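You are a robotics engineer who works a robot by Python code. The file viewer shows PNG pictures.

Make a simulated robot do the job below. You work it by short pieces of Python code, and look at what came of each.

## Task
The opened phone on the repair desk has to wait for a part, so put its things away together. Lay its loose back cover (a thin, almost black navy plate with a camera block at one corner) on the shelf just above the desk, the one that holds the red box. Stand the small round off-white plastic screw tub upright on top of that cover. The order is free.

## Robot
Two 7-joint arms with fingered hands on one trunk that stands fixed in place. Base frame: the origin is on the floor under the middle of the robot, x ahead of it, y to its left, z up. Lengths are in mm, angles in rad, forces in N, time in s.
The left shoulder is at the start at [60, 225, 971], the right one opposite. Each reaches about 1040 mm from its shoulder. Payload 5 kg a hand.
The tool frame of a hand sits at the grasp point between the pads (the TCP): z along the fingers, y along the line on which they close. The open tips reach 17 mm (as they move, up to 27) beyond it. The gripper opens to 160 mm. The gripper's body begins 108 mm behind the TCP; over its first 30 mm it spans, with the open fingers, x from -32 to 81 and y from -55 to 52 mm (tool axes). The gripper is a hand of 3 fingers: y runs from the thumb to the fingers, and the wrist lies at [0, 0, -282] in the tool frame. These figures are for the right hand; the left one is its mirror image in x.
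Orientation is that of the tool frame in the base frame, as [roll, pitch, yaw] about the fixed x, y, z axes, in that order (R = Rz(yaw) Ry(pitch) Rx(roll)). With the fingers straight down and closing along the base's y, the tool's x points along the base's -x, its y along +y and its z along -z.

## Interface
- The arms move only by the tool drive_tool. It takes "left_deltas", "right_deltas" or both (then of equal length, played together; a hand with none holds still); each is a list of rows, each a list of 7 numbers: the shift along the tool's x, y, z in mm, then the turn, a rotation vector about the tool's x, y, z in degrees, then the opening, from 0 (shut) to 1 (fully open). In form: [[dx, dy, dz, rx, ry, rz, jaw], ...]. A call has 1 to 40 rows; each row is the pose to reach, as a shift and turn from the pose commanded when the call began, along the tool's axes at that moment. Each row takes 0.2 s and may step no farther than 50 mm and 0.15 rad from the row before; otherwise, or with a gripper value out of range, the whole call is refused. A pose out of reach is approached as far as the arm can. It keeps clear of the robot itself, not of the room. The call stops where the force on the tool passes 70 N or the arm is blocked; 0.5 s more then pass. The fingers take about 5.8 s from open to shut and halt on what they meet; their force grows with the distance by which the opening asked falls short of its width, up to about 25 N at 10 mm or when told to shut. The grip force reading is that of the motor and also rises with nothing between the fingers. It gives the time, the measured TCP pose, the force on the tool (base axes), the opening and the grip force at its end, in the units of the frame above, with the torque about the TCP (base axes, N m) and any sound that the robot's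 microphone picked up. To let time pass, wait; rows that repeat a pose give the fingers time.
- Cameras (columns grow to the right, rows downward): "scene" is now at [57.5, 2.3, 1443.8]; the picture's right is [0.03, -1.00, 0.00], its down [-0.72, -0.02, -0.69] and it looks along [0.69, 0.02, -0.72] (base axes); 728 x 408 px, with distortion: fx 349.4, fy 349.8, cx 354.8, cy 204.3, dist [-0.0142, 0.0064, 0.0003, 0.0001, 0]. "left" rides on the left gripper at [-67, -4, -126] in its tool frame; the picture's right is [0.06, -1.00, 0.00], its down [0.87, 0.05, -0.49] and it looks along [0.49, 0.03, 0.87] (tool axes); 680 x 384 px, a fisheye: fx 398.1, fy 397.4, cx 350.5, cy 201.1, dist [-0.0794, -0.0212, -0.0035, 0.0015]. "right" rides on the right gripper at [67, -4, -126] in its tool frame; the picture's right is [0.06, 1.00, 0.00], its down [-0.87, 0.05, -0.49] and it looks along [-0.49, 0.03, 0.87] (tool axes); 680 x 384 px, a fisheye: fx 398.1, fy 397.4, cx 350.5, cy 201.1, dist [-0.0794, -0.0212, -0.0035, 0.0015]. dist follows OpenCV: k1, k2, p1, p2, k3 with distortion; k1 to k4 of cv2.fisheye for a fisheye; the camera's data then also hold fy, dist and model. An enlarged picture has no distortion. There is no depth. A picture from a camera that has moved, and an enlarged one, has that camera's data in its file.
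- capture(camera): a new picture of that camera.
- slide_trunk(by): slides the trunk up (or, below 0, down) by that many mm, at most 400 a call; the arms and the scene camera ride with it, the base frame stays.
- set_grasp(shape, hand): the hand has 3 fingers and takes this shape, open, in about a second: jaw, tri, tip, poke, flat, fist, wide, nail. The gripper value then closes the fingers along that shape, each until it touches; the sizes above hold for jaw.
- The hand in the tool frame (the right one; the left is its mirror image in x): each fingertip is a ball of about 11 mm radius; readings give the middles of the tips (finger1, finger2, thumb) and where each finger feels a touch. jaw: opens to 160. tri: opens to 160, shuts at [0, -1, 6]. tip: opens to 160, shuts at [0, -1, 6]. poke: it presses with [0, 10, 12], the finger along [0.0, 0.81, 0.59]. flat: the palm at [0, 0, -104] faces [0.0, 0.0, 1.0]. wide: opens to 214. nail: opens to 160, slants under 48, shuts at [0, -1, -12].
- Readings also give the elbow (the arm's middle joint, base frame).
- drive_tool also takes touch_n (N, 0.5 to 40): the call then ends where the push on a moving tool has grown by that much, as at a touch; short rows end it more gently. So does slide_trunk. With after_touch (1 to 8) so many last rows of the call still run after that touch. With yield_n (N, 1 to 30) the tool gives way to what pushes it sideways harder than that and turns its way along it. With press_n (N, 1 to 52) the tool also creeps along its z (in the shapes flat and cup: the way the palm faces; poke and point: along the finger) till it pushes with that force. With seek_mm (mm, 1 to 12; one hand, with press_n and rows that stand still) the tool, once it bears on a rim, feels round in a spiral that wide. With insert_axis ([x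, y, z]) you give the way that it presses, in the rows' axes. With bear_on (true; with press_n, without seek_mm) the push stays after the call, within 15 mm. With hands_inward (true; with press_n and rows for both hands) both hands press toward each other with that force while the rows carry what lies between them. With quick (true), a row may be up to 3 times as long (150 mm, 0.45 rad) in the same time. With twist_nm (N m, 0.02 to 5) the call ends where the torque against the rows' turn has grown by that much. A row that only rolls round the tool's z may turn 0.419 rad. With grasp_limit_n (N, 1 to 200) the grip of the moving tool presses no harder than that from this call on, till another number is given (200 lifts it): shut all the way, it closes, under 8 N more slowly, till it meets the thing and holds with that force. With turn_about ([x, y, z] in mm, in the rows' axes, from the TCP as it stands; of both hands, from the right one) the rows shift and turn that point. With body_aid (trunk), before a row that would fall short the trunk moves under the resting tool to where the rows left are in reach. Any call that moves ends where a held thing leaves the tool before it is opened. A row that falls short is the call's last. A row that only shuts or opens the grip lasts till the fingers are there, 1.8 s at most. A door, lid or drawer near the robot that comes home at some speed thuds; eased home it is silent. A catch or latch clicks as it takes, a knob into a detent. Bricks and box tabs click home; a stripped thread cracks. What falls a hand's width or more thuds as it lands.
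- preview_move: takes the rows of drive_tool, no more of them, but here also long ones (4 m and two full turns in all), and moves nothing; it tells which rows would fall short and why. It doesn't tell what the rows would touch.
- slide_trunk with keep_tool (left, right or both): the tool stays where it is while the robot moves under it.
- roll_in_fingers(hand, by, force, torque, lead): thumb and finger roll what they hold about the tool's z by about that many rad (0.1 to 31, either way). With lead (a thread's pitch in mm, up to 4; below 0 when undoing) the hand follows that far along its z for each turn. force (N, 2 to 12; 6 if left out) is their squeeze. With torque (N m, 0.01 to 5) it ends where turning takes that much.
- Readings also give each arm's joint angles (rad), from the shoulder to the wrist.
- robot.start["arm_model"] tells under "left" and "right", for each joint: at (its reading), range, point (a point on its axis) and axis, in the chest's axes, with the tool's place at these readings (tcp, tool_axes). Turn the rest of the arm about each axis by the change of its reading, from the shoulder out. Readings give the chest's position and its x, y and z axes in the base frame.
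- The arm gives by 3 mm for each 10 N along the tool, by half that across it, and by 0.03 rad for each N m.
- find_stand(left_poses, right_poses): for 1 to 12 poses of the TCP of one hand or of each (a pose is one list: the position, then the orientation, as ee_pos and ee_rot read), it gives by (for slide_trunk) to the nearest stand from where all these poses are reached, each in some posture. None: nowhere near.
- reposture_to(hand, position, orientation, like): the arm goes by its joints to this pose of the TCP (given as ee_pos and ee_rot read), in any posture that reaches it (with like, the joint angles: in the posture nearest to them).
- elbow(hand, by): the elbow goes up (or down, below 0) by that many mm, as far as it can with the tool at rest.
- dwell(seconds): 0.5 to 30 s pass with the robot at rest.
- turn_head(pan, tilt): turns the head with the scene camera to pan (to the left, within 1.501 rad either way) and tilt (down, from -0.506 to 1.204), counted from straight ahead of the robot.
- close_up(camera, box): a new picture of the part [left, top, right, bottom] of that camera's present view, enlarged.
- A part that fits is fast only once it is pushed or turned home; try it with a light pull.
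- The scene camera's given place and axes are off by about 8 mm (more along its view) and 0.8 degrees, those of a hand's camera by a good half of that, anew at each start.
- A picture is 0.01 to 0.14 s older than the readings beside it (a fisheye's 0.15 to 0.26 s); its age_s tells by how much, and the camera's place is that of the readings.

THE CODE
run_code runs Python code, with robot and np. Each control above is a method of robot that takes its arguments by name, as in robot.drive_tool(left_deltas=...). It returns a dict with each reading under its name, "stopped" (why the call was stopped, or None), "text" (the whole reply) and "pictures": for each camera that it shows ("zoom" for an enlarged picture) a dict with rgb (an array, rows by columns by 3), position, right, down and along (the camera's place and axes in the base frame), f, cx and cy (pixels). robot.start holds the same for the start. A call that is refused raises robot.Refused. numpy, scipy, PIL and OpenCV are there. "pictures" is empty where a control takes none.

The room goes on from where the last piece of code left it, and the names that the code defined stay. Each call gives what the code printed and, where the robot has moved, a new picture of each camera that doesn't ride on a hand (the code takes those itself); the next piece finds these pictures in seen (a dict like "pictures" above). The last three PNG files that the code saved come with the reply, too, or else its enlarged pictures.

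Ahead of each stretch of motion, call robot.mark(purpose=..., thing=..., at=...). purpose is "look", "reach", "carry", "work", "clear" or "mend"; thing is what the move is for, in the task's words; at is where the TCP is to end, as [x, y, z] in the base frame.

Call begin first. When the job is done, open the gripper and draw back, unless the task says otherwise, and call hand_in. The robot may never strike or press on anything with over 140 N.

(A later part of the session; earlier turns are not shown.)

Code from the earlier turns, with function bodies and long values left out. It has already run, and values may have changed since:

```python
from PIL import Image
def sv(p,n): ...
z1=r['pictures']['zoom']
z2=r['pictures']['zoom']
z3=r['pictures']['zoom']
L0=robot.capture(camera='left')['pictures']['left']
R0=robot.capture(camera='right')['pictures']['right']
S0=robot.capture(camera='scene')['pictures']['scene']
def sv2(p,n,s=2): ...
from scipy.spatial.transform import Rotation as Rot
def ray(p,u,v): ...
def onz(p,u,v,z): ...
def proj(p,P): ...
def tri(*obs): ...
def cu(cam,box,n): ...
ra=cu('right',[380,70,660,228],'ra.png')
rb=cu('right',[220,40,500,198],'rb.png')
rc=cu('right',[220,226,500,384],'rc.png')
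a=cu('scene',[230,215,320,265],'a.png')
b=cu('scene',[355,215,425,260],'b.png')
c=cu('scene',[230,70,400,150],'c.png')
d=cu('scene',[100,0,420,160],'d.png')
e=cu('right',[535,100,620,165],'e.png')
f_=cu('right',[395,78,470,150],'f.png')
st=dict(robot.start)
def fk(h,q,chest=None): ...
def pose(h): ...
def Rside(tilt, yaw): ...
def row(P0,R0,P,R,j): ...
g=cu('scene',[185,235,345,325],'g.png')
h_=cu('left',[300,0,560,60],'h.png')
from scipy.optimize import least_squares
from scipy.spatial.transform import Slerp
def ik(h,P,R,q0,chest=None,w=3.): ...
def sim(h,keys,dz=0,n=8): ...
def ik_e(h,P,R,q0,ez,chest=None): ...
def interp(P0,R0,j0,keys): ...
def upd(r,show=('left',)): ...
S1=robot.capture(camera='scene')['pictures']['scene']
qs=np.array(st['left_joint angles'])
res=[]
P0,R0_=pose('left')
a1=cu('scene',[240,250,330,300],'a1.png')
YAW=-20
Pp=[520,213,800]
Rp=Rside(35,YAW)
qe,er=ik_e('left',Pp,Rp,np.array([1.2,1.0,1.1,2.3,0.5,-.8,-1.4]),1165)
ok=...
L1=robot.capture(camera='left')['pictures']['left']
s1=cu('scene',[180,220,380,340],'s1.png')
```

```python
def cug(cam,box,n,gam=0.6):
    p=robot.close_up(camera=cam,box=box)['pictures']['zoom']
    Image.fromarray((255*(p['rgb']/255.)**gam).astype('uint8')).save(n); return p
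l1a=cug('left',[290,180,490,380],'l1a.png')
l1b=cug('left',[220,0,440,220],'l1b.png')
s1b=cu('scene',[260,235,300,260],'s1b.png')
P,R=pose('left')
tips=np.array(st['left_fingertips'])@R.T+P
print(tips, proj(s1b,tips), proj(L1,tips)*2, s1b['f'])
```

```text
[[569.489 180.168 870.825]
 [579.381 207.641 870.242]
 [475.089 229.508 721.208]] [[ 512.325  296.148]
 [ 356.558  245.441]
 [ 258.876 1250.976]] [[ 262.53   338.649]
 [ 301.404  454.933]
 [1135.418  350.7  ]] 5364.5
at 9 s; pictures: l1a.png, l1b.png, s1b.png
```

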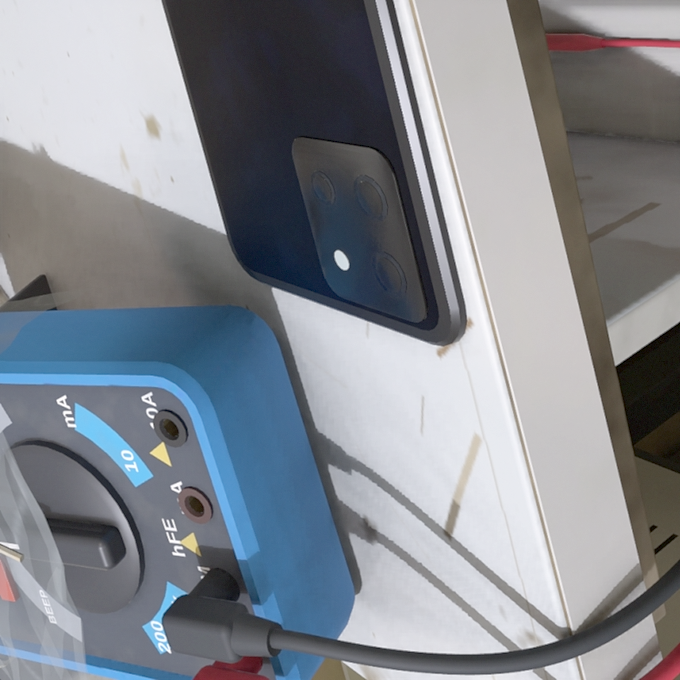

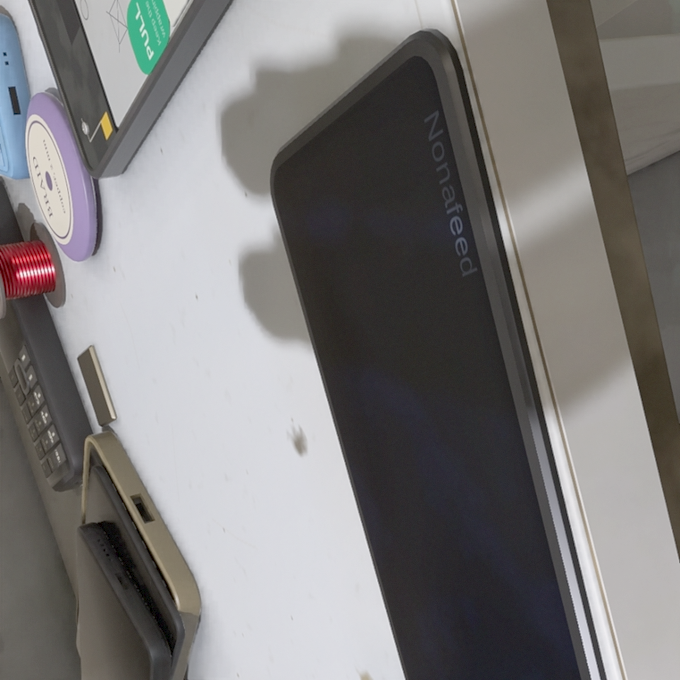

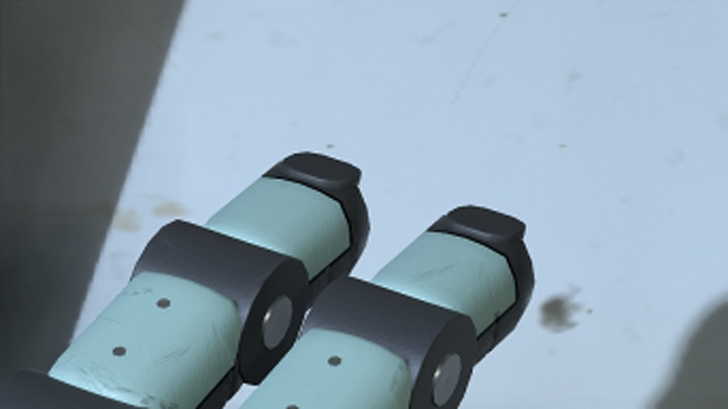

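```python
# each picture: (pic, camname, base picture giving the camera frame)
def axes(p): return np.stack([p['right'],p['down'],p['along']],1)
CAL={k:np.zeros(6) for k in('scene','left','right')}
def tag(p,cam,base): p['cam']=cam; p['B']=axes(base); return p
for p in (S0,z1,z2,z3,a,b,c,d,g): tag(p,'scene',S0)
for p in (S1,a1,s1,s1b): tag(p,'scene',S1)
for p in (R0,ra,rb,rc,e,f_): tag(p,'right',R0)
for p in (L0,h_): tag(p,'left',L0)
for p in (L1,l1a,l1b): tag(p,'left',L1)
def cor(p,cal=None):
    x=(cal or CAL)[p['cam']]; B=p['B']; Rr=Rot.from_rotvec(B@x[3:]).as_matrix()
    q=dict(p); q['position']=p['position']+B@x[:3]
    for k in('right','down','along'): q[k]=Rr@p[k]
    return q
OBS={
 'flash':[(a,125,216),(a1,144,202),(e,523,380),(h_,128,165),(l1a,342,260)],
 'D_spot':[(a,446,50),(a1,426,41),(s1b,557,313),(l1b,299,441)],
 'D_yel':[(a,239,46),(a1,241,36),(l1a,152,127)],
 '10A':[(a,23,68),(a1,55,71),(h_,58,76),(l1a,171,428)],
 'scr1':[(z3,414,221),(h_,553,145),(ra,222,325)],
 'scr2':[(z3,385,66),(ra,208,461),(l1b,86,128),(rb,675,533)],
 'tubs1':[(b,349,221),(f_,314,379)],
 'tubs2':[(b,325,252),(f_,348,339)],
 'D_stick':[(a1,37,268),(l1a,478,435),(h_,71,225),(e,645,313)],
 'D_FR':[(z1,672,282),(rb,105,293)],
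 'D_tw':[(z1,574,278),(rb,276,309)],
 'S_spot':[(c,618,275),(rc,576,317)],
 'S_FR':[(z2,685,292),(rc,57,250)],
 'braid':[(z3,390,22),(l1b,49,181),(rc,651,134)],
}
KN=[(s1b,470,272,tips[0],1.5),(s1b,306,218,tips[1],1.5),(L1,270/2,317/2,tips[0],1.0),(L1,312/2,439/2,tips[1],1.0),(L1,1148/2,324/2,tips[2],1.0)]
KZ={}
def bundle():
    names=list(OBS); X0=np.array([tri(*[(cor(p),u,v) for p,u,v in OBS[n]])[0] for n in names])
    cams=list(CAL)
    pre={n:[(p['cam'],p['B'],*ray(p,u,v)) for p,u,v in OBS[n]] for n in names}
    kn=[(p['cam'],p['B'],*ray(p,u,v),X,s) for p,u,v,X,s in KN]
    def rr(cal,cam,B,o,dd,X):
        x=cal[cam]; o=o+B@x[:3]; dd=dd+np.cross(B@x[3:],dd); dd/=np.linalg.norm(dd); w=X-o
        return w-dd*(dd@w), np.linalg.norm(w)
    def res(x):
        cal={k:x[6*i:6*i+6] for i,k in enumerate(cams)}; zD,zS=x[18:20]; X=x[20:].reshape(-1,3); out=[]
        for k in cams:
            s=1 if k=='scene' else .6
            out.append(cal[k]/(s*np.array([5,5,8,.009,.009,.009])))
        for n,Xn in zip(names,X):
            for ob in pre[n]:
                r_,dist=rr(cal,*ob,Xn); out.append(r_/(0.5+dist*0.001))
            if n[:2]=='D_': out.append([(Xn[2]-zD)/.4])
            if n[:2]=='S_': out.append([(Xn[2]-zS)/.4])
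            if n in KZ: out.append([(Xn[2]-KZ[n])/.7])
        for cam,B,o,dd,Xk,s in kn: out.append(rr(cal,cam,B,o,dd,Xk)[0]/s)
        return np.concatenate(out)
    s=least_squares(res,np.r_[np.concatenate([CAL[k] for k in cams]),748,977,X0.ravel()],x_scale='jac',loss='soft_l1')
    for i,k in enumerate(cams): CAL[k]=s.x[6*i:6*i+6]; print(k,CAL[k][:3],np.degrees(CAL[k][3:]))
    print('zD,zS',s.x[18:20],'cost',s.cost)
    for n,Xn in zip(names,s.x[20:].reshape(-1,3)): print(n,Xn.round(1),[round(float(np.linalg.norm(rr(CAL,*ob,Xn)[0])),1) for ob in pre[n]])
    print([round(float(np.linalg.norm(rr(CAL,*k[:5])[0])),1) for k in kn])
    return s.x[18:20]
zD,zS=bundle()
for p,pts in ((h_,dict(FL=(106,232),FR=(409,204),BR=(424,22),BL=(95,53),e0=(0,257),e1=(680,176))),(a,dict(FL=(62,297),FR=(603,305),BR=(631,112),BL=(117,103),edgeL=(0,314),edgeR=(728,311))),(l1a,dict(e0=(414,0),e1=(570,630))),(l1b,dict(e0=(456,0),e1=(620,670)))):
    for n,(u,v) in pts.items(): print(n,onz(cor(p),u,v,zD).round(1),end='; ')
    print()
```

```text
scene [1.691 2.618 5.543] [-0.122  0.256  0.059]
left [-2.13   4.386  1.122] [ 0.059 -0.246  0.206]
right [ 0.481 -1.11  -2.304] [ 0.134  0.282 -0.436]
zD,zS [751.879 974.232] cost 8.456009326426052
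flash [574.8 278.2 755.7] [0.1, 0.2, 0.5, 0.2, 0.1]
D_spot [646.  192.7 751.9] [0.3, 0.2, 0.2, 0.1]
D_yel [646.5 259.6 751.9] [0.1, 0.3, 0.1]
10A [606.5 309.6 786.3] [0.3, 0.3, 0.2, 0.1]
scr1 [567.2  61.6 759.8] [0.1, 0.4, 0.5]
scr2 [711.1  92.  757.9] [0.6, 2.3, 0.3, 1.3]
tubs1 [584.1 -70.5 763.5] [0.3, 0.2]
tubs2 [575.4 -63.9 761. ] [0.2, 0.1]
D_stick [551.4 310.1 751.9] [0.9, 0.2, 0.4, 0.5]
D_FR [ 562.6 -325.7  751.9] [0.6, 0.3]
D_tw [ 565.2 -214.6  751.9] [0.9, 0.5]
S_spot [749.1 -30.2 974.2] [0.1, 0.1]
S_FR [ 720.2 -314.7  974.2] [0.4, 0.2]
braid [756.1  92.8 759.3] [0.6, 0.1, 0.4]
[0.5, 1.7, 0.6, 0.6, 1.1]
FL [546.7 291.7 751.9]; FR [548.2 129.6 751.9]; BR [621.7 130.4 751.9]; BL [621.1 291.7 751.9]; e0 [539.2 350.6 751.9]; e1 [550.8 -11.1 751.9]; 
FL [547.1 291.3 751.9]; FR [548.2 130.3 751.9]; BR [622.2 130.5 751.9]; BL [621.8 292.9 751.9]; edgeL [540.6 308.  751.9]; edgeR [546.9  93.  751.9]; 
e0 [541.9 227.5 751.9]; e1 [539.1 345.3 751.9]; 
e0 [544.8 130.8 751.9]; e1 [542.7 246.8 751.9];
at 9 s; pictures: none, as the robot has not moved
```

```python
CMD={'left':(np.array(Pp,float),Rp,1.0)}
def go(h,keys,pre=False,start=None,**kw):
    P,R,j=start or CMD[h]
    rows=interp(P,R,j,keys)
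    if pre:
        print(robot.preview_move(**{h+'_deltas':rows})['text']); return
    r=upd(robot.drive_tool(**{h+'_deltas':rows},**kw),(h,))
    if r['stopped'] is None and 'press_n' not in kw: CMD[h]=(np.array(keys[-1][0],float),keys[-1][1],keys[-1][2])
    else: CMD[h]=(*pose(h),keys[-1][2])
    print('  tips',tipsw(h).round(1).tolist())
    return r
def tipsw(h):
    P,R=pose(h); return np.array(st[h+'_fingertips'])@R.T+P
Rd=Rside(30,YAW)
Pd=np.array([600,211,779.])-Rd@[0,63,15]
print(Pd)
robot.mark(purpose='reach',thing='back cover',at=list(map(float,Pd-[0,0,13])))
go('left',[(Pd,Rd,.65,10),(Pd-[0,0,13],Rd,.65,1),(Pd-[30,0,13],Rd,.65,1),([522,213,752],Rside(0,YAW),.2,6),([535,213,790],Rside(0,YAW),0,1),([630,190,980],Rside(0,YAW),0,5),([700,160,980],Rside(0,YAW),0,2)],pre=True)
r=go('left',[(Pd,Rd,.65,10)])
L2=tag(robot.capture(camera='left')['pictures']['left'],'left',L1); L2['B']=axes(L2); sv2(L2,'l.png')
```

```text
[558.193 226.217 731.94 ]
every row is in reach
left fingertips at the last pose, as now bent (base frame): [[701.0, 144.0, 1071.0], [711.0, 172.0, 1071.0], [705.0, 158.0, 888.0]]
stopped: None t 11.1
  left_ee_pos [558.3, 225.9, 732.4]
  left_ee_rot [2.098, 0.005, 1.219]
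  left_wrist_force [0.0, -0.3, 0.2]
  left_moment [0.0, 0.0, 0.01]
  left_grip_width 107.3
  left_finger_force 5.4
  left_shape jaw
  left_fingertips [[-14.6, 62.6, 6.3], [15.6, 63.3, 6.2], [-0.4, -65.7, 5.0]]
  left_joint angles [1.159, 1.276, 0.59, 2.321, -0.166, -0.99, -0.997]
  left_elbow [238.7, 586.0, 1079.0]
  left joints allow a turn about the tool's z of [4.887, -5.585]
  trunk travel left (down, up) [-509.0, 81.0]
  chest position [-0.4, 0.9, 1120.9]
  head pan, tilt [0.026, 0.81]
  tips [[588.0, 199.7, 783.4], [598.7, 228.0, 783.9], [531.1, 235.1, 673.1]]
at 11 s; pictures: scene, l.png
```

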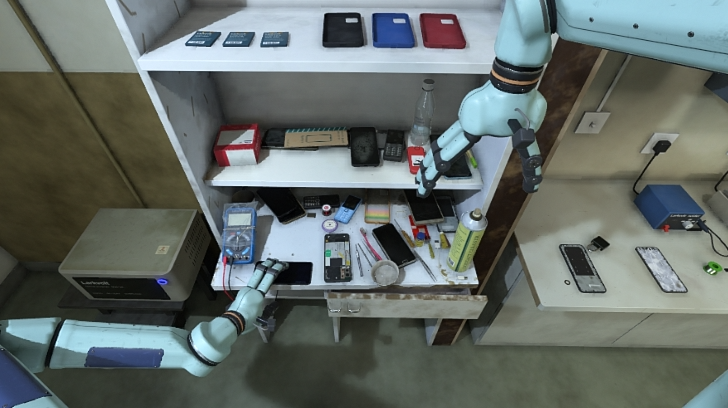

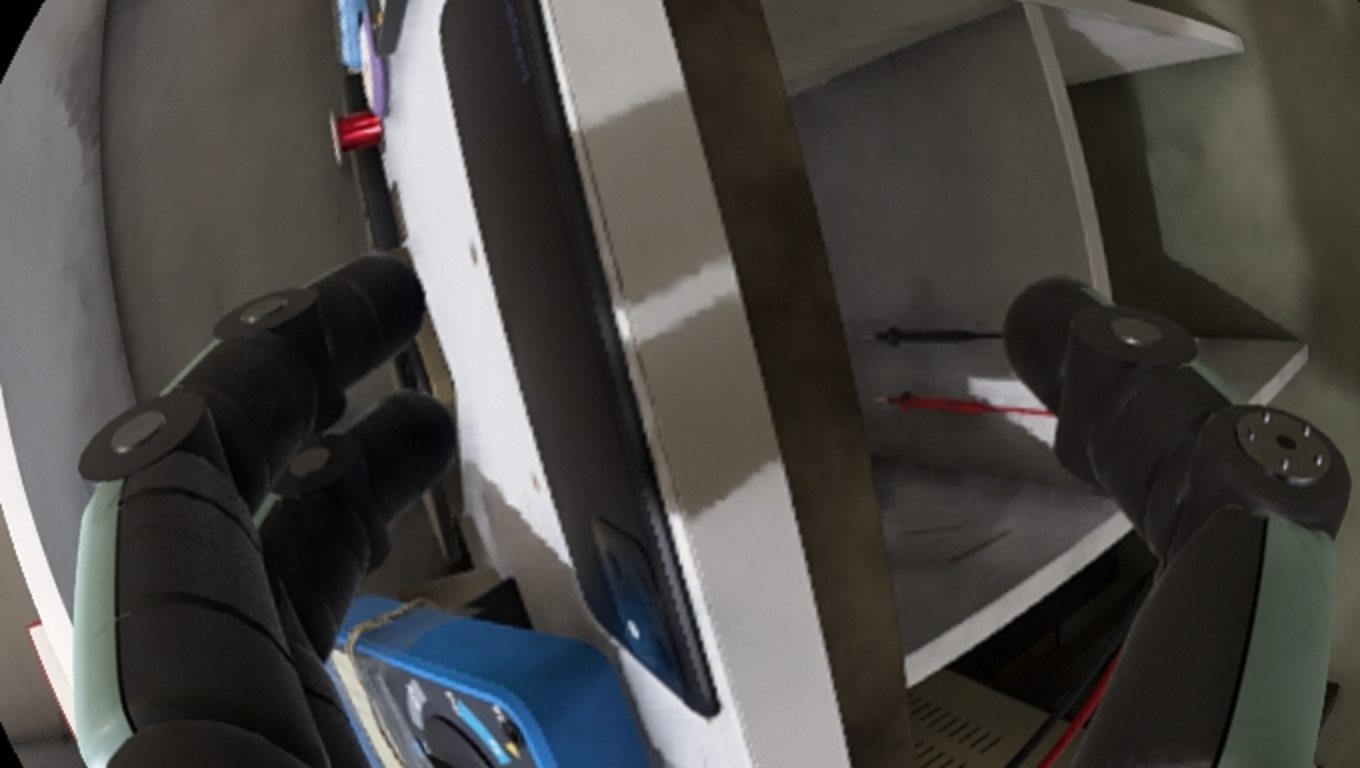

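```python
r=go('left',[(Pd+[8,-3,-9],Rd,.65,2),(Pd+[8,-3,-23],Rd,.65,8)],touch_n=2)
def cap(cam,n=None):
    p=robot.capture(camera=cam)['pictures'][cam]; tag(p,cam,p)
    if n: sv2(p,n)
    return p
def zoom(cam,box,n,gam=1.):
    base=cap(cam); return tag(cug(cam,box,n,gam),cam,base)
L3=cap('left','l.png')
s3=zoom('scene',[235,245,335,305],'s3.png')
```

```text
stopped: stopped in row 10 (left hand): the force on the tool changed by as much as was asked; the commanded pose now lies on the row's line, as far along as the tool got t 13.9
  left_ee_pos [567.3, 223.2, 710.9]
  left_ee_rot [2.095, 0.005, 1.219]
  left_wrist_force [-0.5, 1.0, 0.8]
  left_moment [-0.04, 0.0, 0.0]
  left_grip_width 104.6
  left_finger_force 0.0
  left_shape jaw
  left_fingertips [[-14.6, 62.6, 6.3], [15.6, 63.3, 6.2], [0.0, -63.7, 4.3]]
  left_touch [[-15.7, 54.1, 12.2], [14.0, 54.7, 10.5], None]
  left_joint angles [1.155, 1.335, 0.585, 2.26, -0.19, -0.972, -1.014]
  left_elbow [242.2, 578.9, 1056.5]
  left joints allow a turn about the tool's z of [4.712, -5.585]
  trunk travel left (down, up) [-508.0, 82.0]
  chest position [-0.4, 1.0, 1120.8]
  head pan, tilt [0.026, 0.81]
  stopped in row 10 (left hand) the force on the tool changed by as much as was asked; the commanded pose now lies on the row's line, as far along as the tool got
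  tips [[596.9, 197.1, 762.0], [607.5, 225.3, 762.5], [540.8, 232.6, 653.6]]
at 14 s; pictures: scene, l.png, s3.png
```

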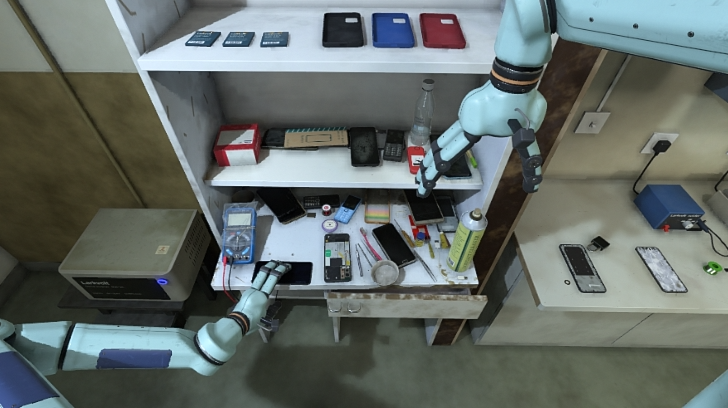

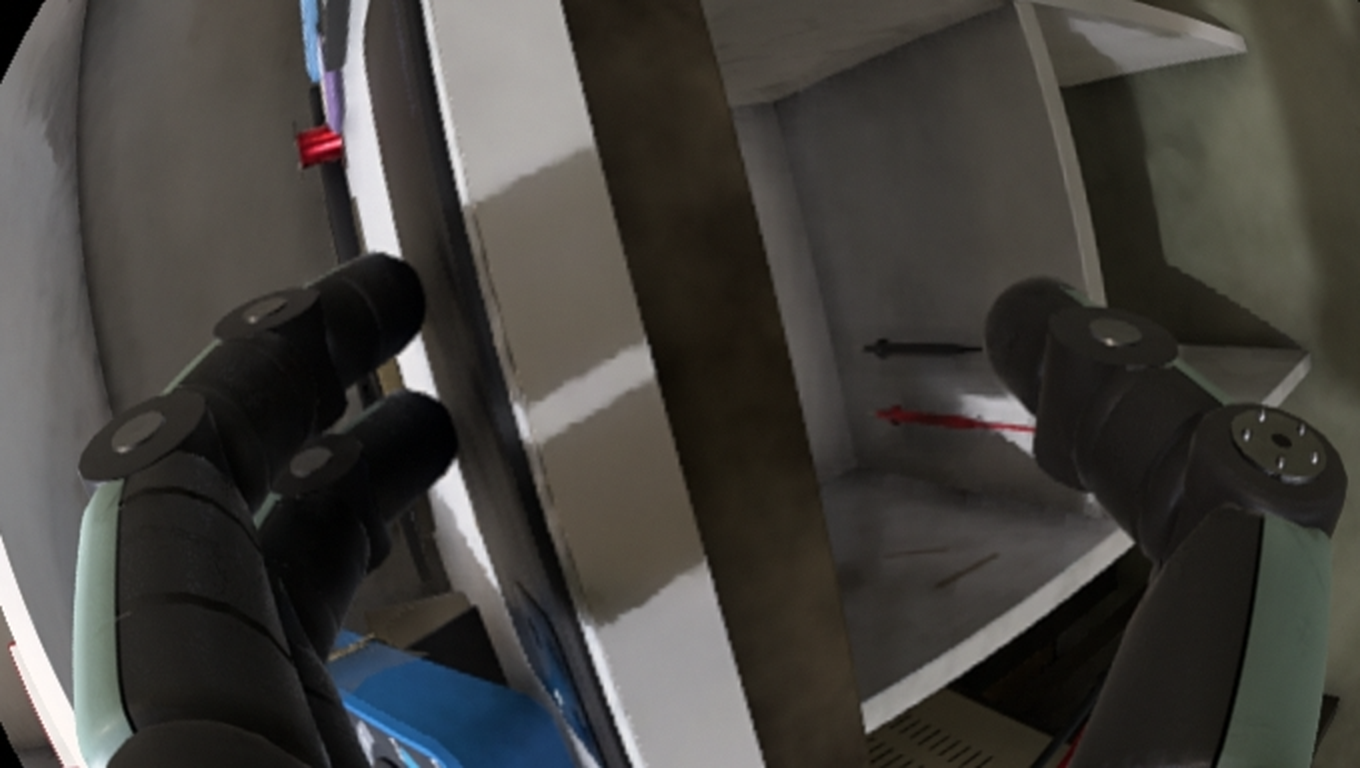

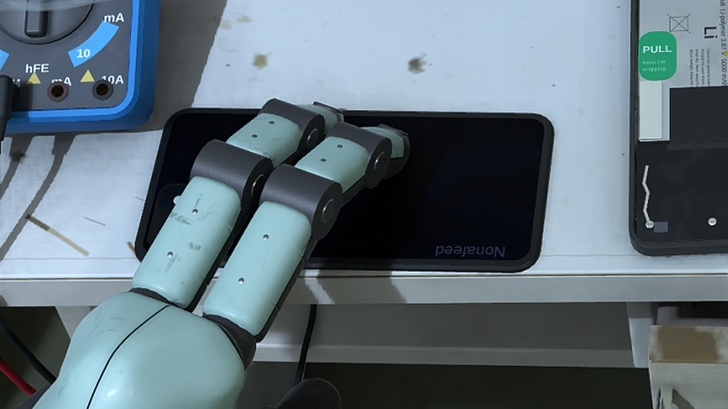

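```python
KZ['flash']=752.5
OBS['flash'].append((L2,633/2,630/2))
OBS['D_spot'].append((L2,474/2,253/2))
zD,zS=bundle()
P,R,j=CMD['left']
nx=np.array([1,0.029,0]); nx/=np.linalg.norm(nx)
robot.mark(purpose='work',thing='back cover',at=list(map(float,P-30*nx)))
try:
    r=go('left',[(P-[0,0,.4],R,.65,1),(P-[0,0,.4]-30*nx,R,.65,8)],press_n=3,insert_axis=list(map(float,R.T@[0,0,-1])))
except robot.Refused as ex: print('refused',ex)
L4=cap('left','l.png')
s4=zoom('scene',[235,250,335,310],'s4.png')
```

```text
scene [1.603 3.235 4.922] [-0.078  0.289  0.078]
left [-1.404  4.113  1.202] [ 0.131 -0.294  0.054]
right [ 0.082 -0.941 -2.187] [ 0.103  0.228 -0.432]
zD,zS [750.256 973.727] cost 10.646045763141231
flash [576.3 278.9 753.5] [0.1, 0.3, 0.3, 0.6, 0.3, 0.5]
D_spot [647.6 192.7 750.2] [0.3, 0.3, 0.3, 0.3, 0.3]
D_yel [648.1 259.7 750.3] [0.1, 0.3, 0.1]
10A [607.6 310.  784.9] [0.4, 0.4, 0.2, 0.1]
scr1 [568.5  61.4 758.1] [0.1, 0.6, 0.7]
scr2 [711.9  91.3 757.4] [0.9, 2.4, 0.2, 1.2]
tubs1 [585.1 -71.  762.2] [0.3, 0.2]
tubs2 [576.4 -64.5 759.7] [0.2, 0.1]
D_stick [552.4 310.5 750.2] [0.7, 0.1, 0.4, 0.7]
D_FR [ 563.5 -327.   750.2] [0.6, 0.3]
D_tw [ 566.2 -215.5  750.3] [0.9, 0.5]
S_spot [750.1 -30.7 973.7] [0.2, 0.1]
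S_FR [ 721.2 -315.7  973.7] [0.3, 0.1]
braid [757.   92.2 758.9] [0.3, 0.1, 0.3]
[0.5, 1.6, 0.7, 1.1, 1.8]
stopped: None t 16.1
  left_ee_pos [535.3, 223.3, 711.0]
  left_ee_rot [2.092, 0.004, 1.22]
  left_wrist_force [0.8, 0.0, 3.2]
  left_moment [-0.04, -0.08, 0.04]
  left_grip_width 104.0
  left_finger_force 0.0
  left_shape jaw
  left_fingertips [[-14.6, 62.6, 6.3], [15.6, 63.3, 6.2], [0.0, -63.7, 4.3]]
  left_touch [[-14.7, 54.9, 10.8], [15.1, 54.8, 11.2], None]
  left_joint angles [1.203, 1.339, 0.552, 2.323, -0.223, -1.021, -1.018]
  left_elbow [225.2, 587.2, 1049.0]
  left joints allow a turn about the tool's z of [4.887, -5.585]
  trunk travel left (down, up) [-508.0, 82.0]
  chest position [-0.5, 0.9, 1120.8]
  head pan, tilt [0.026, 0.81]
  tips [[564.8, 197.2, 762.2], [575.4, 225.5, 762.7], [508.9, 232.7, 653.6]]
at 16 s; pictures: scene, l.png, s4.png
```

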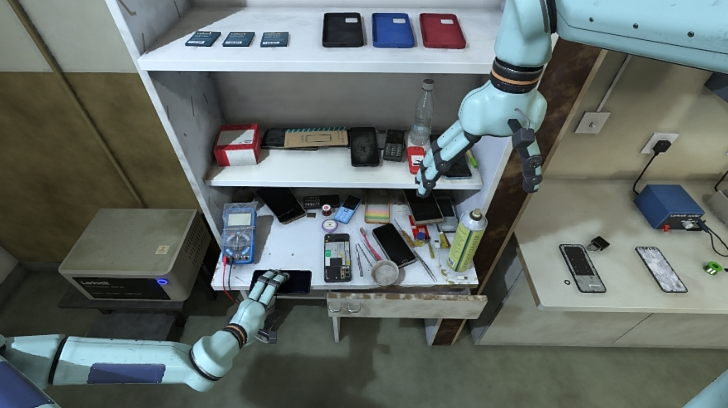

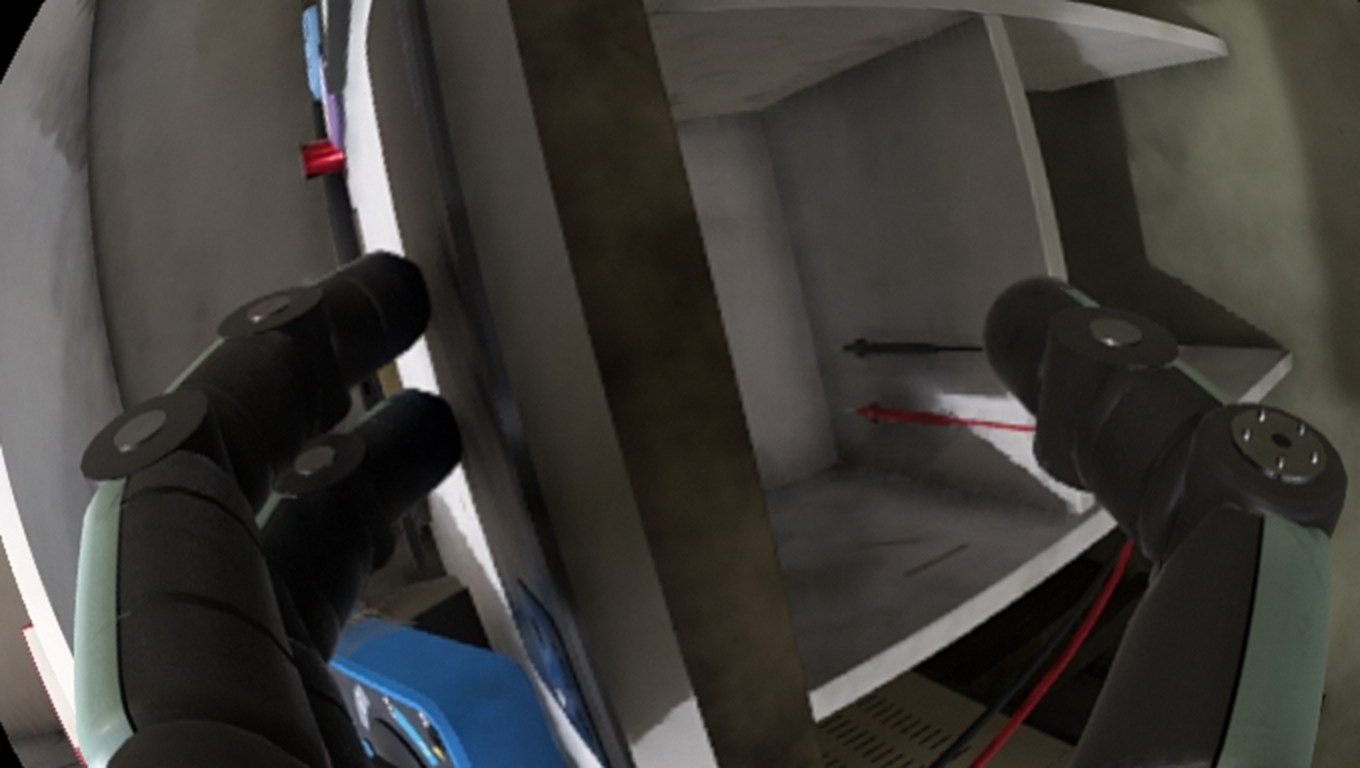

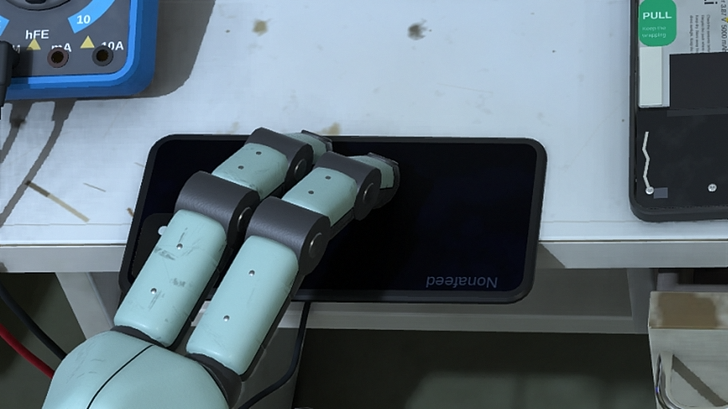

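```python
for n,(u,v) in dict(F1=(320,301),F2=(500,303),B1=(180,135),B2=(520,138),L=(134,225),Rr=(541,225),e0=(60,245),e1=(600,240)).items(): print(n,onz(cor(s4),u,v,750).round(1))
def line2(pa,A,pb,B,y=211):
    M=[];bb=[]
    for p,pts in((pa,A),(pb,B)):
        o,d1=ray(cor(p),*pts[0]); _,d2=ray(cor(p),*pts[1]); n=np.cross(d1,d2); M.append(n); bb.append(n@o)
    M.append([0,1,0]); bb.append(y); return np.linalg.solve(M,bb)
h2=lambda *a:[(u/2,v/2) for u,v in a]
print('top bottom edge',line2(L1,h2((800,0),(955,590)),L3,h2((560,0),(765,767))))
print('rail bottom',line2(L1,h2((829,0),(963,580)),L3,h2((704,0),(865,735))))
print('desk edge',line2(l1b,[(456,0),(620,670)],L3,h2((432,0),(640,767))))
```

```text
F1 [519.1 211.6 750. ]
F2 [519.9 141.2 750. ]
B1 [593.3 282.3 750. ]
B2 [595.2 142.1 750. ]
L [550.9 291.7 750. ]
Rr [554.8 129.  750. ]
e0 [541.2 319.1 750. ]
e1 [548.6 104.8 750. ]
top bottom edge [541.561 211.    731.844]
rail bottom [578.001 211.    686.979]
desk edge [543.809 211.    750.706]
at 16 s; pictures: none, as the robot has not moved
```

```python
YG=-15
Rg=Rside(0,YG)
Pg=np.array([530,211,751.2])-Rg@[0,0,5]
P,R,j=CMD['left']
def fm(j): return np.array([0,j*80+11,6.2])
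F0=P+R@fm(.65); F1=Pg+Rg@fm(.15)
sm=lambda s:s*s*(3-2*s)
keys=[]
N=15
for i in range(1,N+1):
    s=i/N; s2=sm(np.clip((i-1.5)/(N-1.5),0,1)); jj=.65+(.15-.65)*max(0,(i-1)/(N-1))
    Ri=Rside(30*(1-s2),YAW+(YG-YAW)*s2)
    F=F0+(F1-F0)*s2; F[2]=F0[2]+(F1[2]-F0[2])*min(1,i/2.5)
    keys.append((F-Ri@fm(jj),Ri,jj,1))
    print(F.round(),(keys[-1][0]+Ri@[0,-jj*80-12,5]).round())
robot.mark(purpose='reach',thing='back cover',at=list(map(float,Pg)))
go('left',keys+[(Pg+[0,0,30],Rg,0,1),([620,185,960],Rg,0,5),([650,175,1000],Rg,0,2),([700,160,980],Rg,0,2)],pre=True)
```

```text
[570. 211. 767.] [509. 233. 658.]
[570. 211. 772.] [512. 232. 667.]
[569. 211. 774.] [515. 230. 674.]
[566. 211. 774.] [518. 228. 677.]
[563. 211. 774.] [521. 226. 680.]
[560. 211. 774.] [524. 223. 684.]
[556. 211. 774.] [526. 221. 687.]
[552. 211. 774.] [528. 218. 691.]
[547. 211. 774.] [529. 216. 695.]
[543. 211. 774.] [530. 215. 700.]
[539. 211. 774.] [531. 213. 705.]
[536. 211. 774.] [531. 212. 710.]
[533. 211. 774.] [531. 211. 716.]
[532. 211. 774.] [530. 211. 721.]
[531. 211. 774.] [530. 211. 727.]
every row is in reach
left fingertips at the last pose, as now bent (base frame): [[703.0, 142.0, 1041.0], [711.0, 171.0, 1041.0], [706.0, 157.0, 914.0]]
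at 16 s; pictures: scene
```

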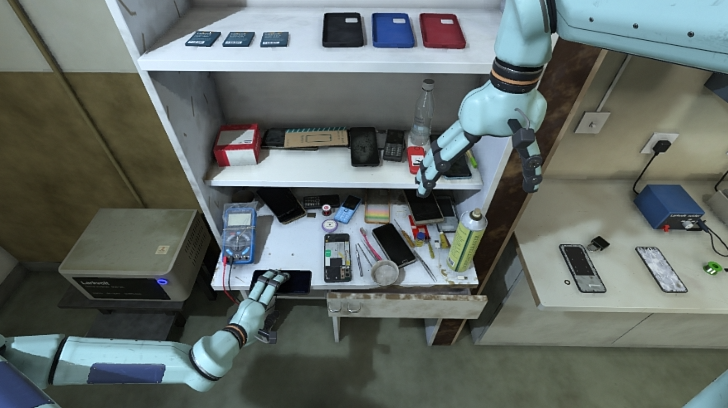

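```python
r=go('left',keys)
L5=cap('left','l.png')
l5=zoom('left',[250,90,450,290],'l5.png',.55)
s5=zoom('scene',[235,250,335,310],'s5.png')
```

```text
stopped: None t 19.6
  left_ee_pos [526.7, 211.1, 750.0]
  left_ee_rot [1.573, -0.005, 1.308]
  left_wrist_force [-0.5, 0.6, 0.1]
  left_moment [-0.02, 0.01, -0.01]
  left_grip_width 25.4
  left_finger_force 0.1
  left_shape jaw
  left_fingertips [[-14.8, 21.3, 6.9], [14.9, 22.3, 6.1], [0.1, -25.0, 4.3]]
  left_joint angles [1.436, 1.653, 0.497, 2.176, -0.965, -1.204, -0.757]
  left_elbow [131.2, 568.6, 924.5]
  left joints allow a turn about the tool's z of [3.665, -4.189]
  trunk travel left (down, up) [-508.0, 82.0]
  chest position [-0.3, 1.0, 1120.6]
  head pan, tilt [0.026, 0.81]
  tips [[529.5, 194.9, 771.2], [536.5, 223.8, 772.4], [530.9, 210.2, 725.0]]
at 20 s; pictures: scene, l.png, l5.png, s5.png
```

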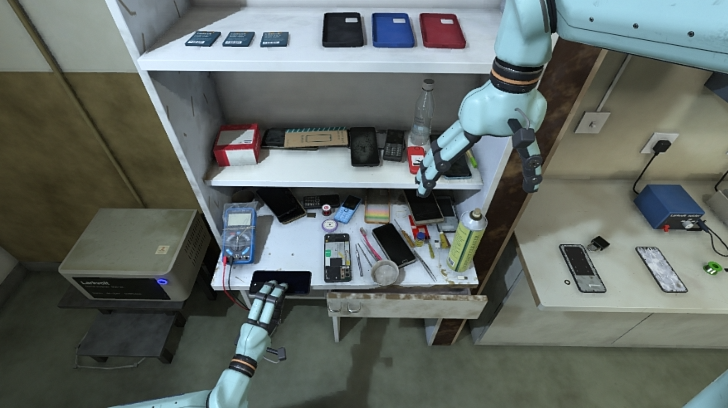

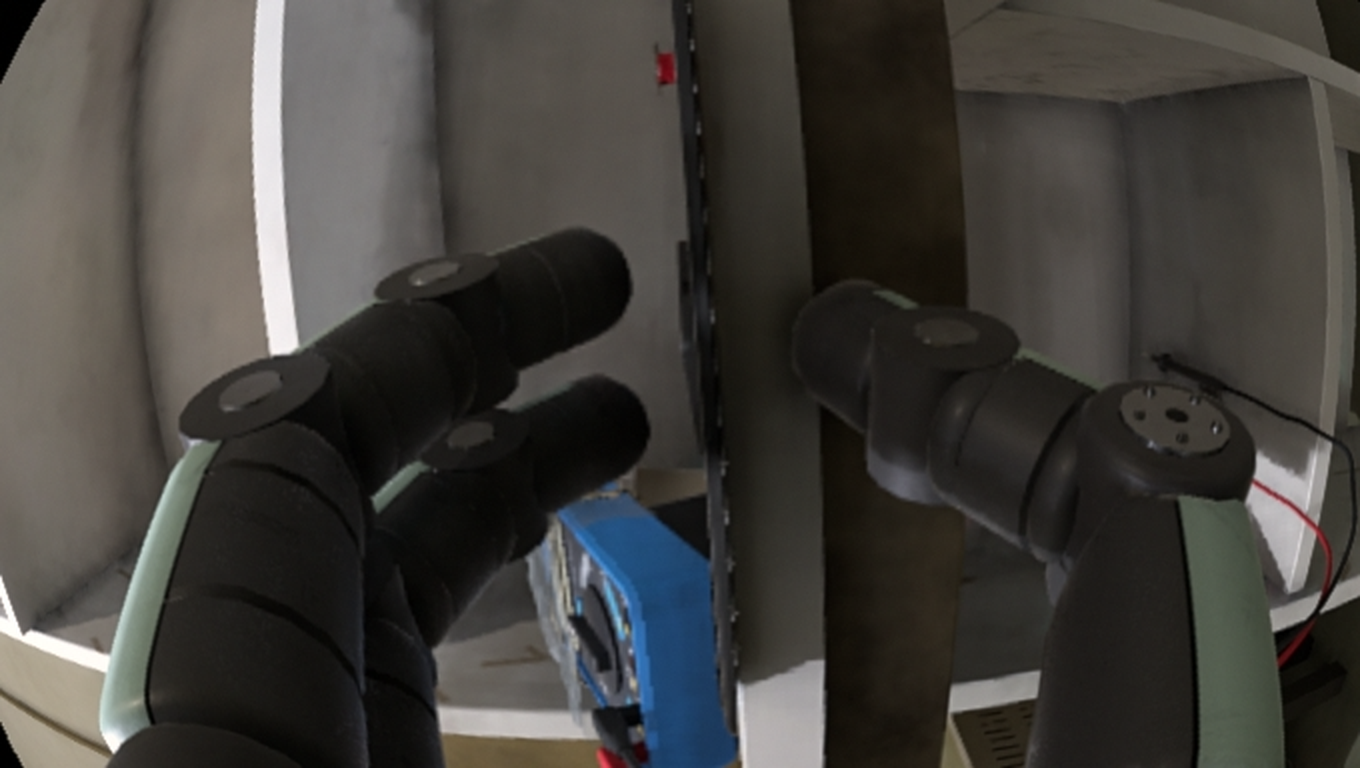

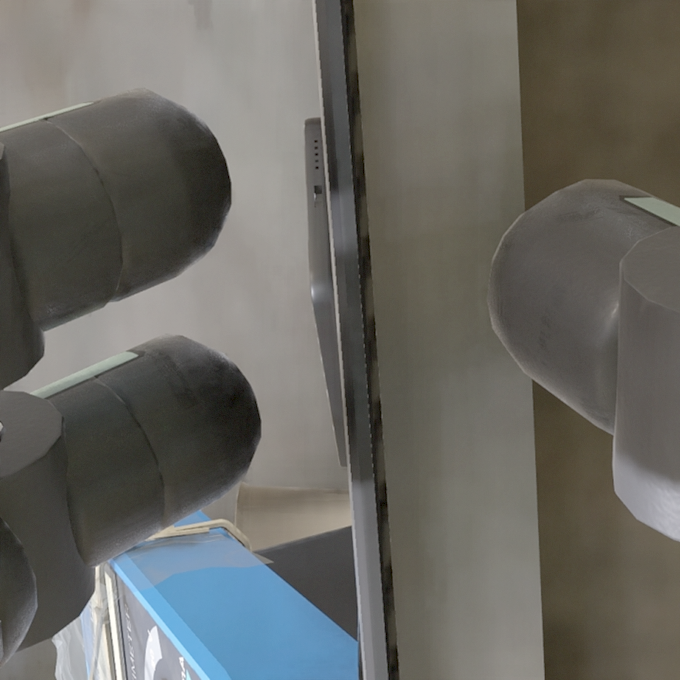

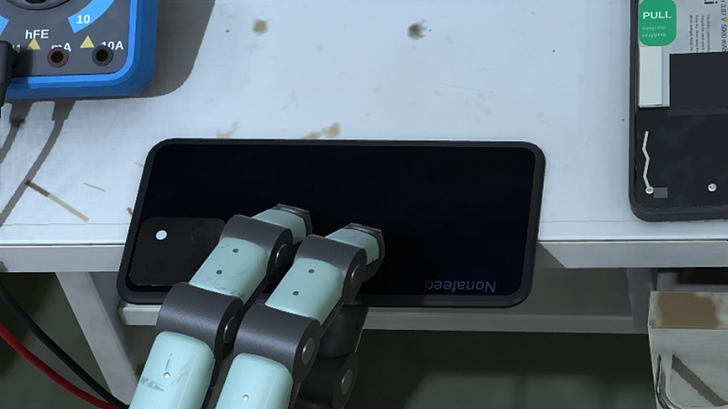

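```python
CMD['left']=(pose('left')[0],Rg,.15)
P=CMD['left'][0]
r=go('left',[(P+[0,0,1.3],Rg,.12,1),(P+[0,0,1.3],Rg,0,1),(P+[0,0,1.3],Rg,0,1)],grasp_limit_n=12)
l6=zoom('left',[250,90,450,290],'l6.png',.55)
s6=zoom('scene',[235,250,335,310],'s6.png')
c6=zoom('scene',[220,115,400,200],'c6.png')
```

```text
stopped: None t 21.8
  left_ee_pos [527.1, 210.4, 751.9]
  left_ee_rot [1.573, -0.004, 1.308]
  left_wrist_force [1.3, 0.1, -0.1]
  left_mean force [0.21, 0.06, -0.02]
  left_moment [-0.02, 0.01, -0.01]
  left_grip_width 1.1
  left_finger_force 12.0
  left_shape jaw
  left_fingertips [[-14.3, 10.2, 5.8], [15.0, 9.7, 5.7], [-0.6, -10.1, 4.3]]
  left_touch [[-15.3, 1.2, 5.3], [15.1, 2.2, 5.8], [-0.1, -1.0, 4.5]]
  left_joint angles [1.436, 1.651, 0.499, 2.178, -0.962, -1.203, -0.757]
  left_elbow [131.8, 570.3, 919.1]
  left joints allow a turn about the tool's z of [3.665, -4.363]
  trunk travel left (down, up) [-508.0, 82.0]
  chest position [-0.3, 1.0, 1120.6]
  head pan, tilt [0.026, 0.81]
  tips [[529.0, 195.0, 762.0], [536.5, 223.4, 761.6], [531.1, 208.7, 741.8]]
at 22 s; pictures: scene, l6.png, s6.png, c6.png
```

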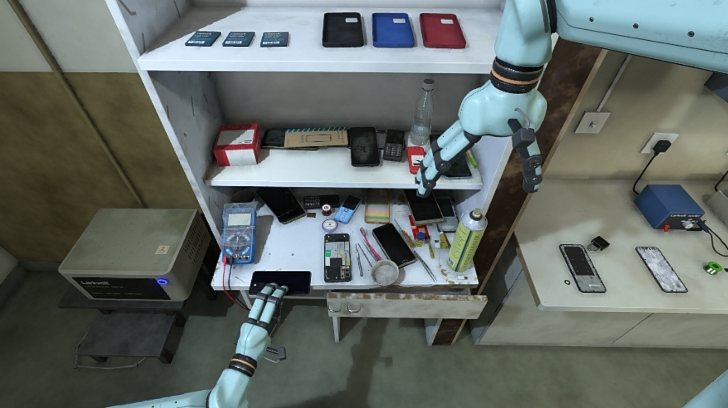

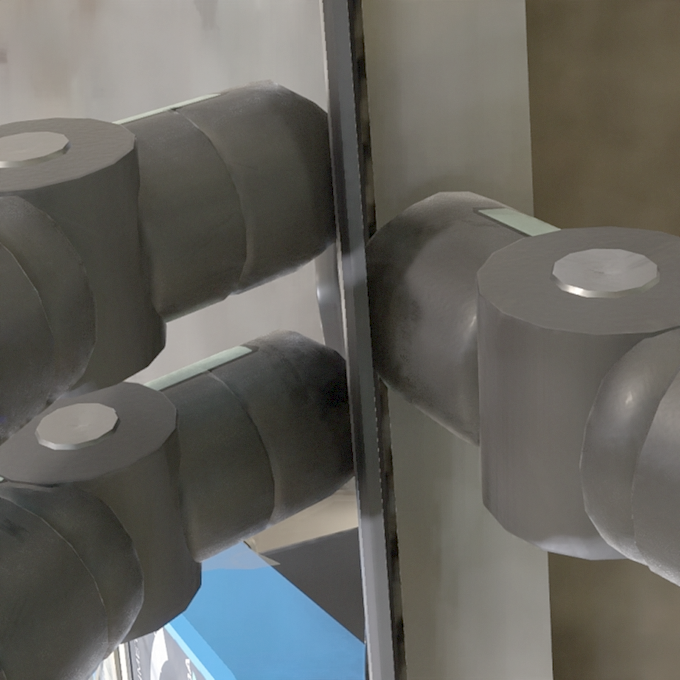

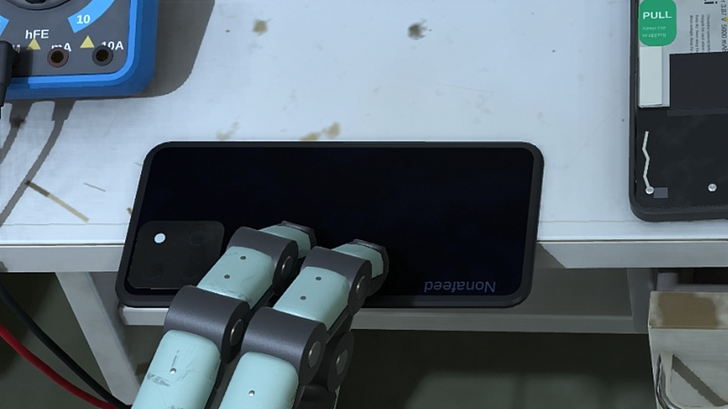

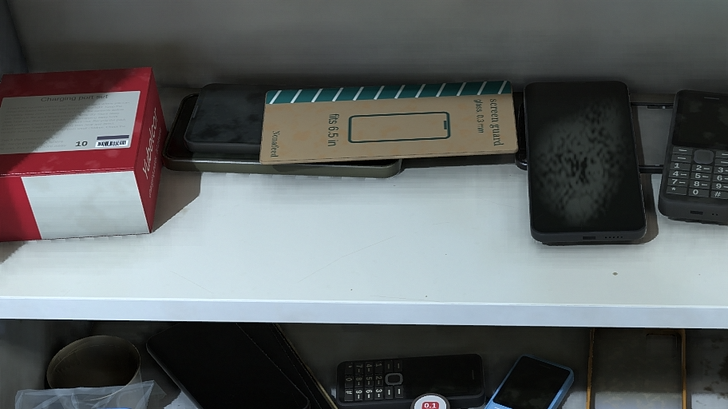

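```python
OBS['S_spot'].append((c6,615,273)); OBS['S_dot']=[(c,386,298),(c6,427,296)]
zD,zS=bundle()
im=L5['rgb'].astype(float).mean(2)
top=[];bot=[]
for v in (5,160):
    rowv=im[v,110:170]; gr=np.diff(rowv); top.append((110+np.argmax(gr)+.5,v)); bot.append((110+np.argmin(gr)+.5,v))
print(top,bot)
print('shelf top edge',line2(c6,[(0,297),(728,308)],L5,top,150))
print('shelf bottom edge',line2(c6,[(0,318),(728,328)],L5,bot,150))
for n,(u,v) in dict(e0=(0,297),e1=(728,308),box=(152,233),tray=(190,173),tray2=(390,178),ph=(533,245),).items(): print(n,onz(cor(c6),u,v,zS).round(1))
for n,(u,v) in dict(F1=(140,307),F2=(500,307),B1=(180,142),B2=(520,142),L=(131,225),Rr=(538,225),e0=(60,245),e1=(600,240)).items(): print(n,onz(cor(s6),u,v,750.5).round(1))
```

```text
scene [2.447 3.157 5.213] [-0.089  0.238  0.11 ]
left [-1.375  4.157  1.192] [ 0.138 -0.306  0.064]
right [ 0.033 -1.111 -1.958] [ 0.11   0.239 -0.4  ]
zD,zS [750.285 973.892] cost 11.96796060071987
flash [576.3 278.9 753.5] [0.2, 0.3, 0.3, 0.6, 0.3, 0.5]
D_spot [647.6 192.7 750.3] [0.3, 0.2, 0.3, 0.3, 0.3]
D_yel [648.2 259.7 750.3] [0.1, 0.2, 0.1]
10A [607.7 310.  784.9] [0.4, 0.3, 0.2, 0.1]
scr1 [568.4  61.4 758.1] [0.1, 0.6, 0.7]
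scr2 [711.8  91.3 757.4] [0.9, 2.4, 0.3, 1.2]
tubs1 [584.9 -71.  762.3] [0.3, 0.2]
tubs2 [576.2 -64.5 759.8] [0.3, 0.2]
D_stick [552.4 310.6 750.3] [0.7, 0.1, 0.4, 0.7]
D_FR [ 563.2 -326.8  750.3] [0.6, 0.3]
D_tw [ 566.  -215.4  750.3] [0.9, 0.5]
S_spot [749.8 -30.9 973.9] [0.0, 0.1, 0.2]
S_FR [ 720.5 -315.6  973.9] [0.4, 0.2]
braid [756.9  92.1 758.9] [0.3, 0.1, 0.2]
S_dot [725.   91.8 973.9] [1.5, 2.0]
[0.6, 1.6, 0.7, 1.1, 1.8]
[(np.float64(127.5), 5), (np.float64(132.5), 160)] [(np.float64(141.5), 5), (np.float64(147.5), 160)]
shelf top edge [720.284 150.    971.569]
shelf bottom edge [720.89  150.    952.791]
e0 [717.3 363.  973.9]
e1 [ 718.4 -102.5  973.9]
box [782.7 279.4 973.9]
tray [848.3 266.7 973.9]
tray2 [846.2 125.5 973.9]
ph [776.7  23.3 973.9]
F1 [514.7 281.  750.5]
F2 [517.9 141.  750.5]
B1 [589.7 281.5 750.5]
B2 [593.  141.8 750.5]
L [550.6 292.8 750.5]
Rr [554.5 130.2 750.5]
e0 [541.  318.9 750.5]
e1 [548.3 104.8 750.5]
at 22 s; pictures: none, as the robot has not moved
```

```python
from scipy.interpolate import CubicSpline, PchipInterpolator
def curve(h,pts,Rend,jend,N,rs=None):
    P,R,j=CMD[h]; pts=np.array([P]+[np.array(p,float) for p in pts])
    L=np.r_[0,np.cumsum(np.linalg.norm(np.diff(pts,axis=0),axis=1))]; cs=PchipInterpolator(L/L[-1],pts)
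    sl=Slerp([0,1],Rot.from_matrix([R,Rend])); keys=[]
    for i in range(1,N+1):
        s=sm(i/N); keys.append((cs(s),sl(min(1,rs(s) if rs else s)).as_matrix(),j+(jend-j)*min(1,i/(N-2)),1))
    return keys
Rs=Rside(0,-16.3)
robot.mark(purpose='carry',thing='back cover',at=[703,152,973])
keys=curve('left',[[529,208,785],[562,190,860],[615,170,965],[655,159,995],[701,152,986]],Rs,0,18)
print(np.array([k[0] for k in keys]).round())
txt=robot.preview_move(left_deltas=interp(*CMD['left'],keys))['text']; print(txt)
if txt.startswith('every'):
    r=go('left',keys)
    L7=cap('left','l.png')
    l7=zoom('left',[250,90,450,290],'l7.png',.7)
    s7=zoom('scene',[235,140,365,215],'s7.png')
```

```text
[[527. 211. 754.]
 [527. 210. 763.]
 [528. 209. 776.]
 [530. 207. 793.]
 [537. 203. 812.]
 [548. 197. 833.]
 [560. 191. 856.]
 [571. 186. 880.]
 [582. 182. 907.]
 [594. 177. 932.]
 [607. 173. 955.]
 [623. 168. 974.]
 [641. 162. 990.]
 [659. 158. 995.]
 [676. 155. 994.]
 [689. 153. 991.]
 [698. 152. 988.]
 [701. 152. 986.]]
every row is in reach
left fingertips at the last pose, as now bent (base frame): [[702.0, 135.0, 995.0], [711.0, 164.0, 995.0], [705.0, 150.0, 975.0]]
stopped: None t 25.7
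  left_ee_pos [700.9, 150.7, 985.0]
  left_ee_rot [1.574, -0.006, 1.288]
  left_wrist_force [-0.2, 0.8, 1.3]
  left_moment [0.01, 0.02, 0.01]
  left_grip_width 0.8
  left_finger_force 11.5
  left_shape jaw
  left_fingertips [[-14.3, 10.2, 5.8], [15.0, 9.7, 5.7], [-0.6, -10.1, 4.3]]
  left_touch [[-14.7, 2.0, 6.1], [14.9, 2.1, 5.1], [-0.2, -1.2, 4.2]]
  left_joint angles [1.038, 1.396, 1.065, 2.262, -0.101, -1.166, -1.061]
  left_elbow [291.6, 548.8, 1059.4]
  left joints allow a turn about the tool's z of [5.061, -5.061]
  trunk travel left (down, up) [-508.0, 82.0]
  chest position [-0.3, 1.0, 1121.2]
  head pan, tilt [0.026, 0.81]
  tips [[702.5, 135.3, 995.1], [710.6, 163.4, 994.8], [704.8, 149.0, 974.9]]
at 26 s; pictures: scene, l.png, l7.png, s7.png
```

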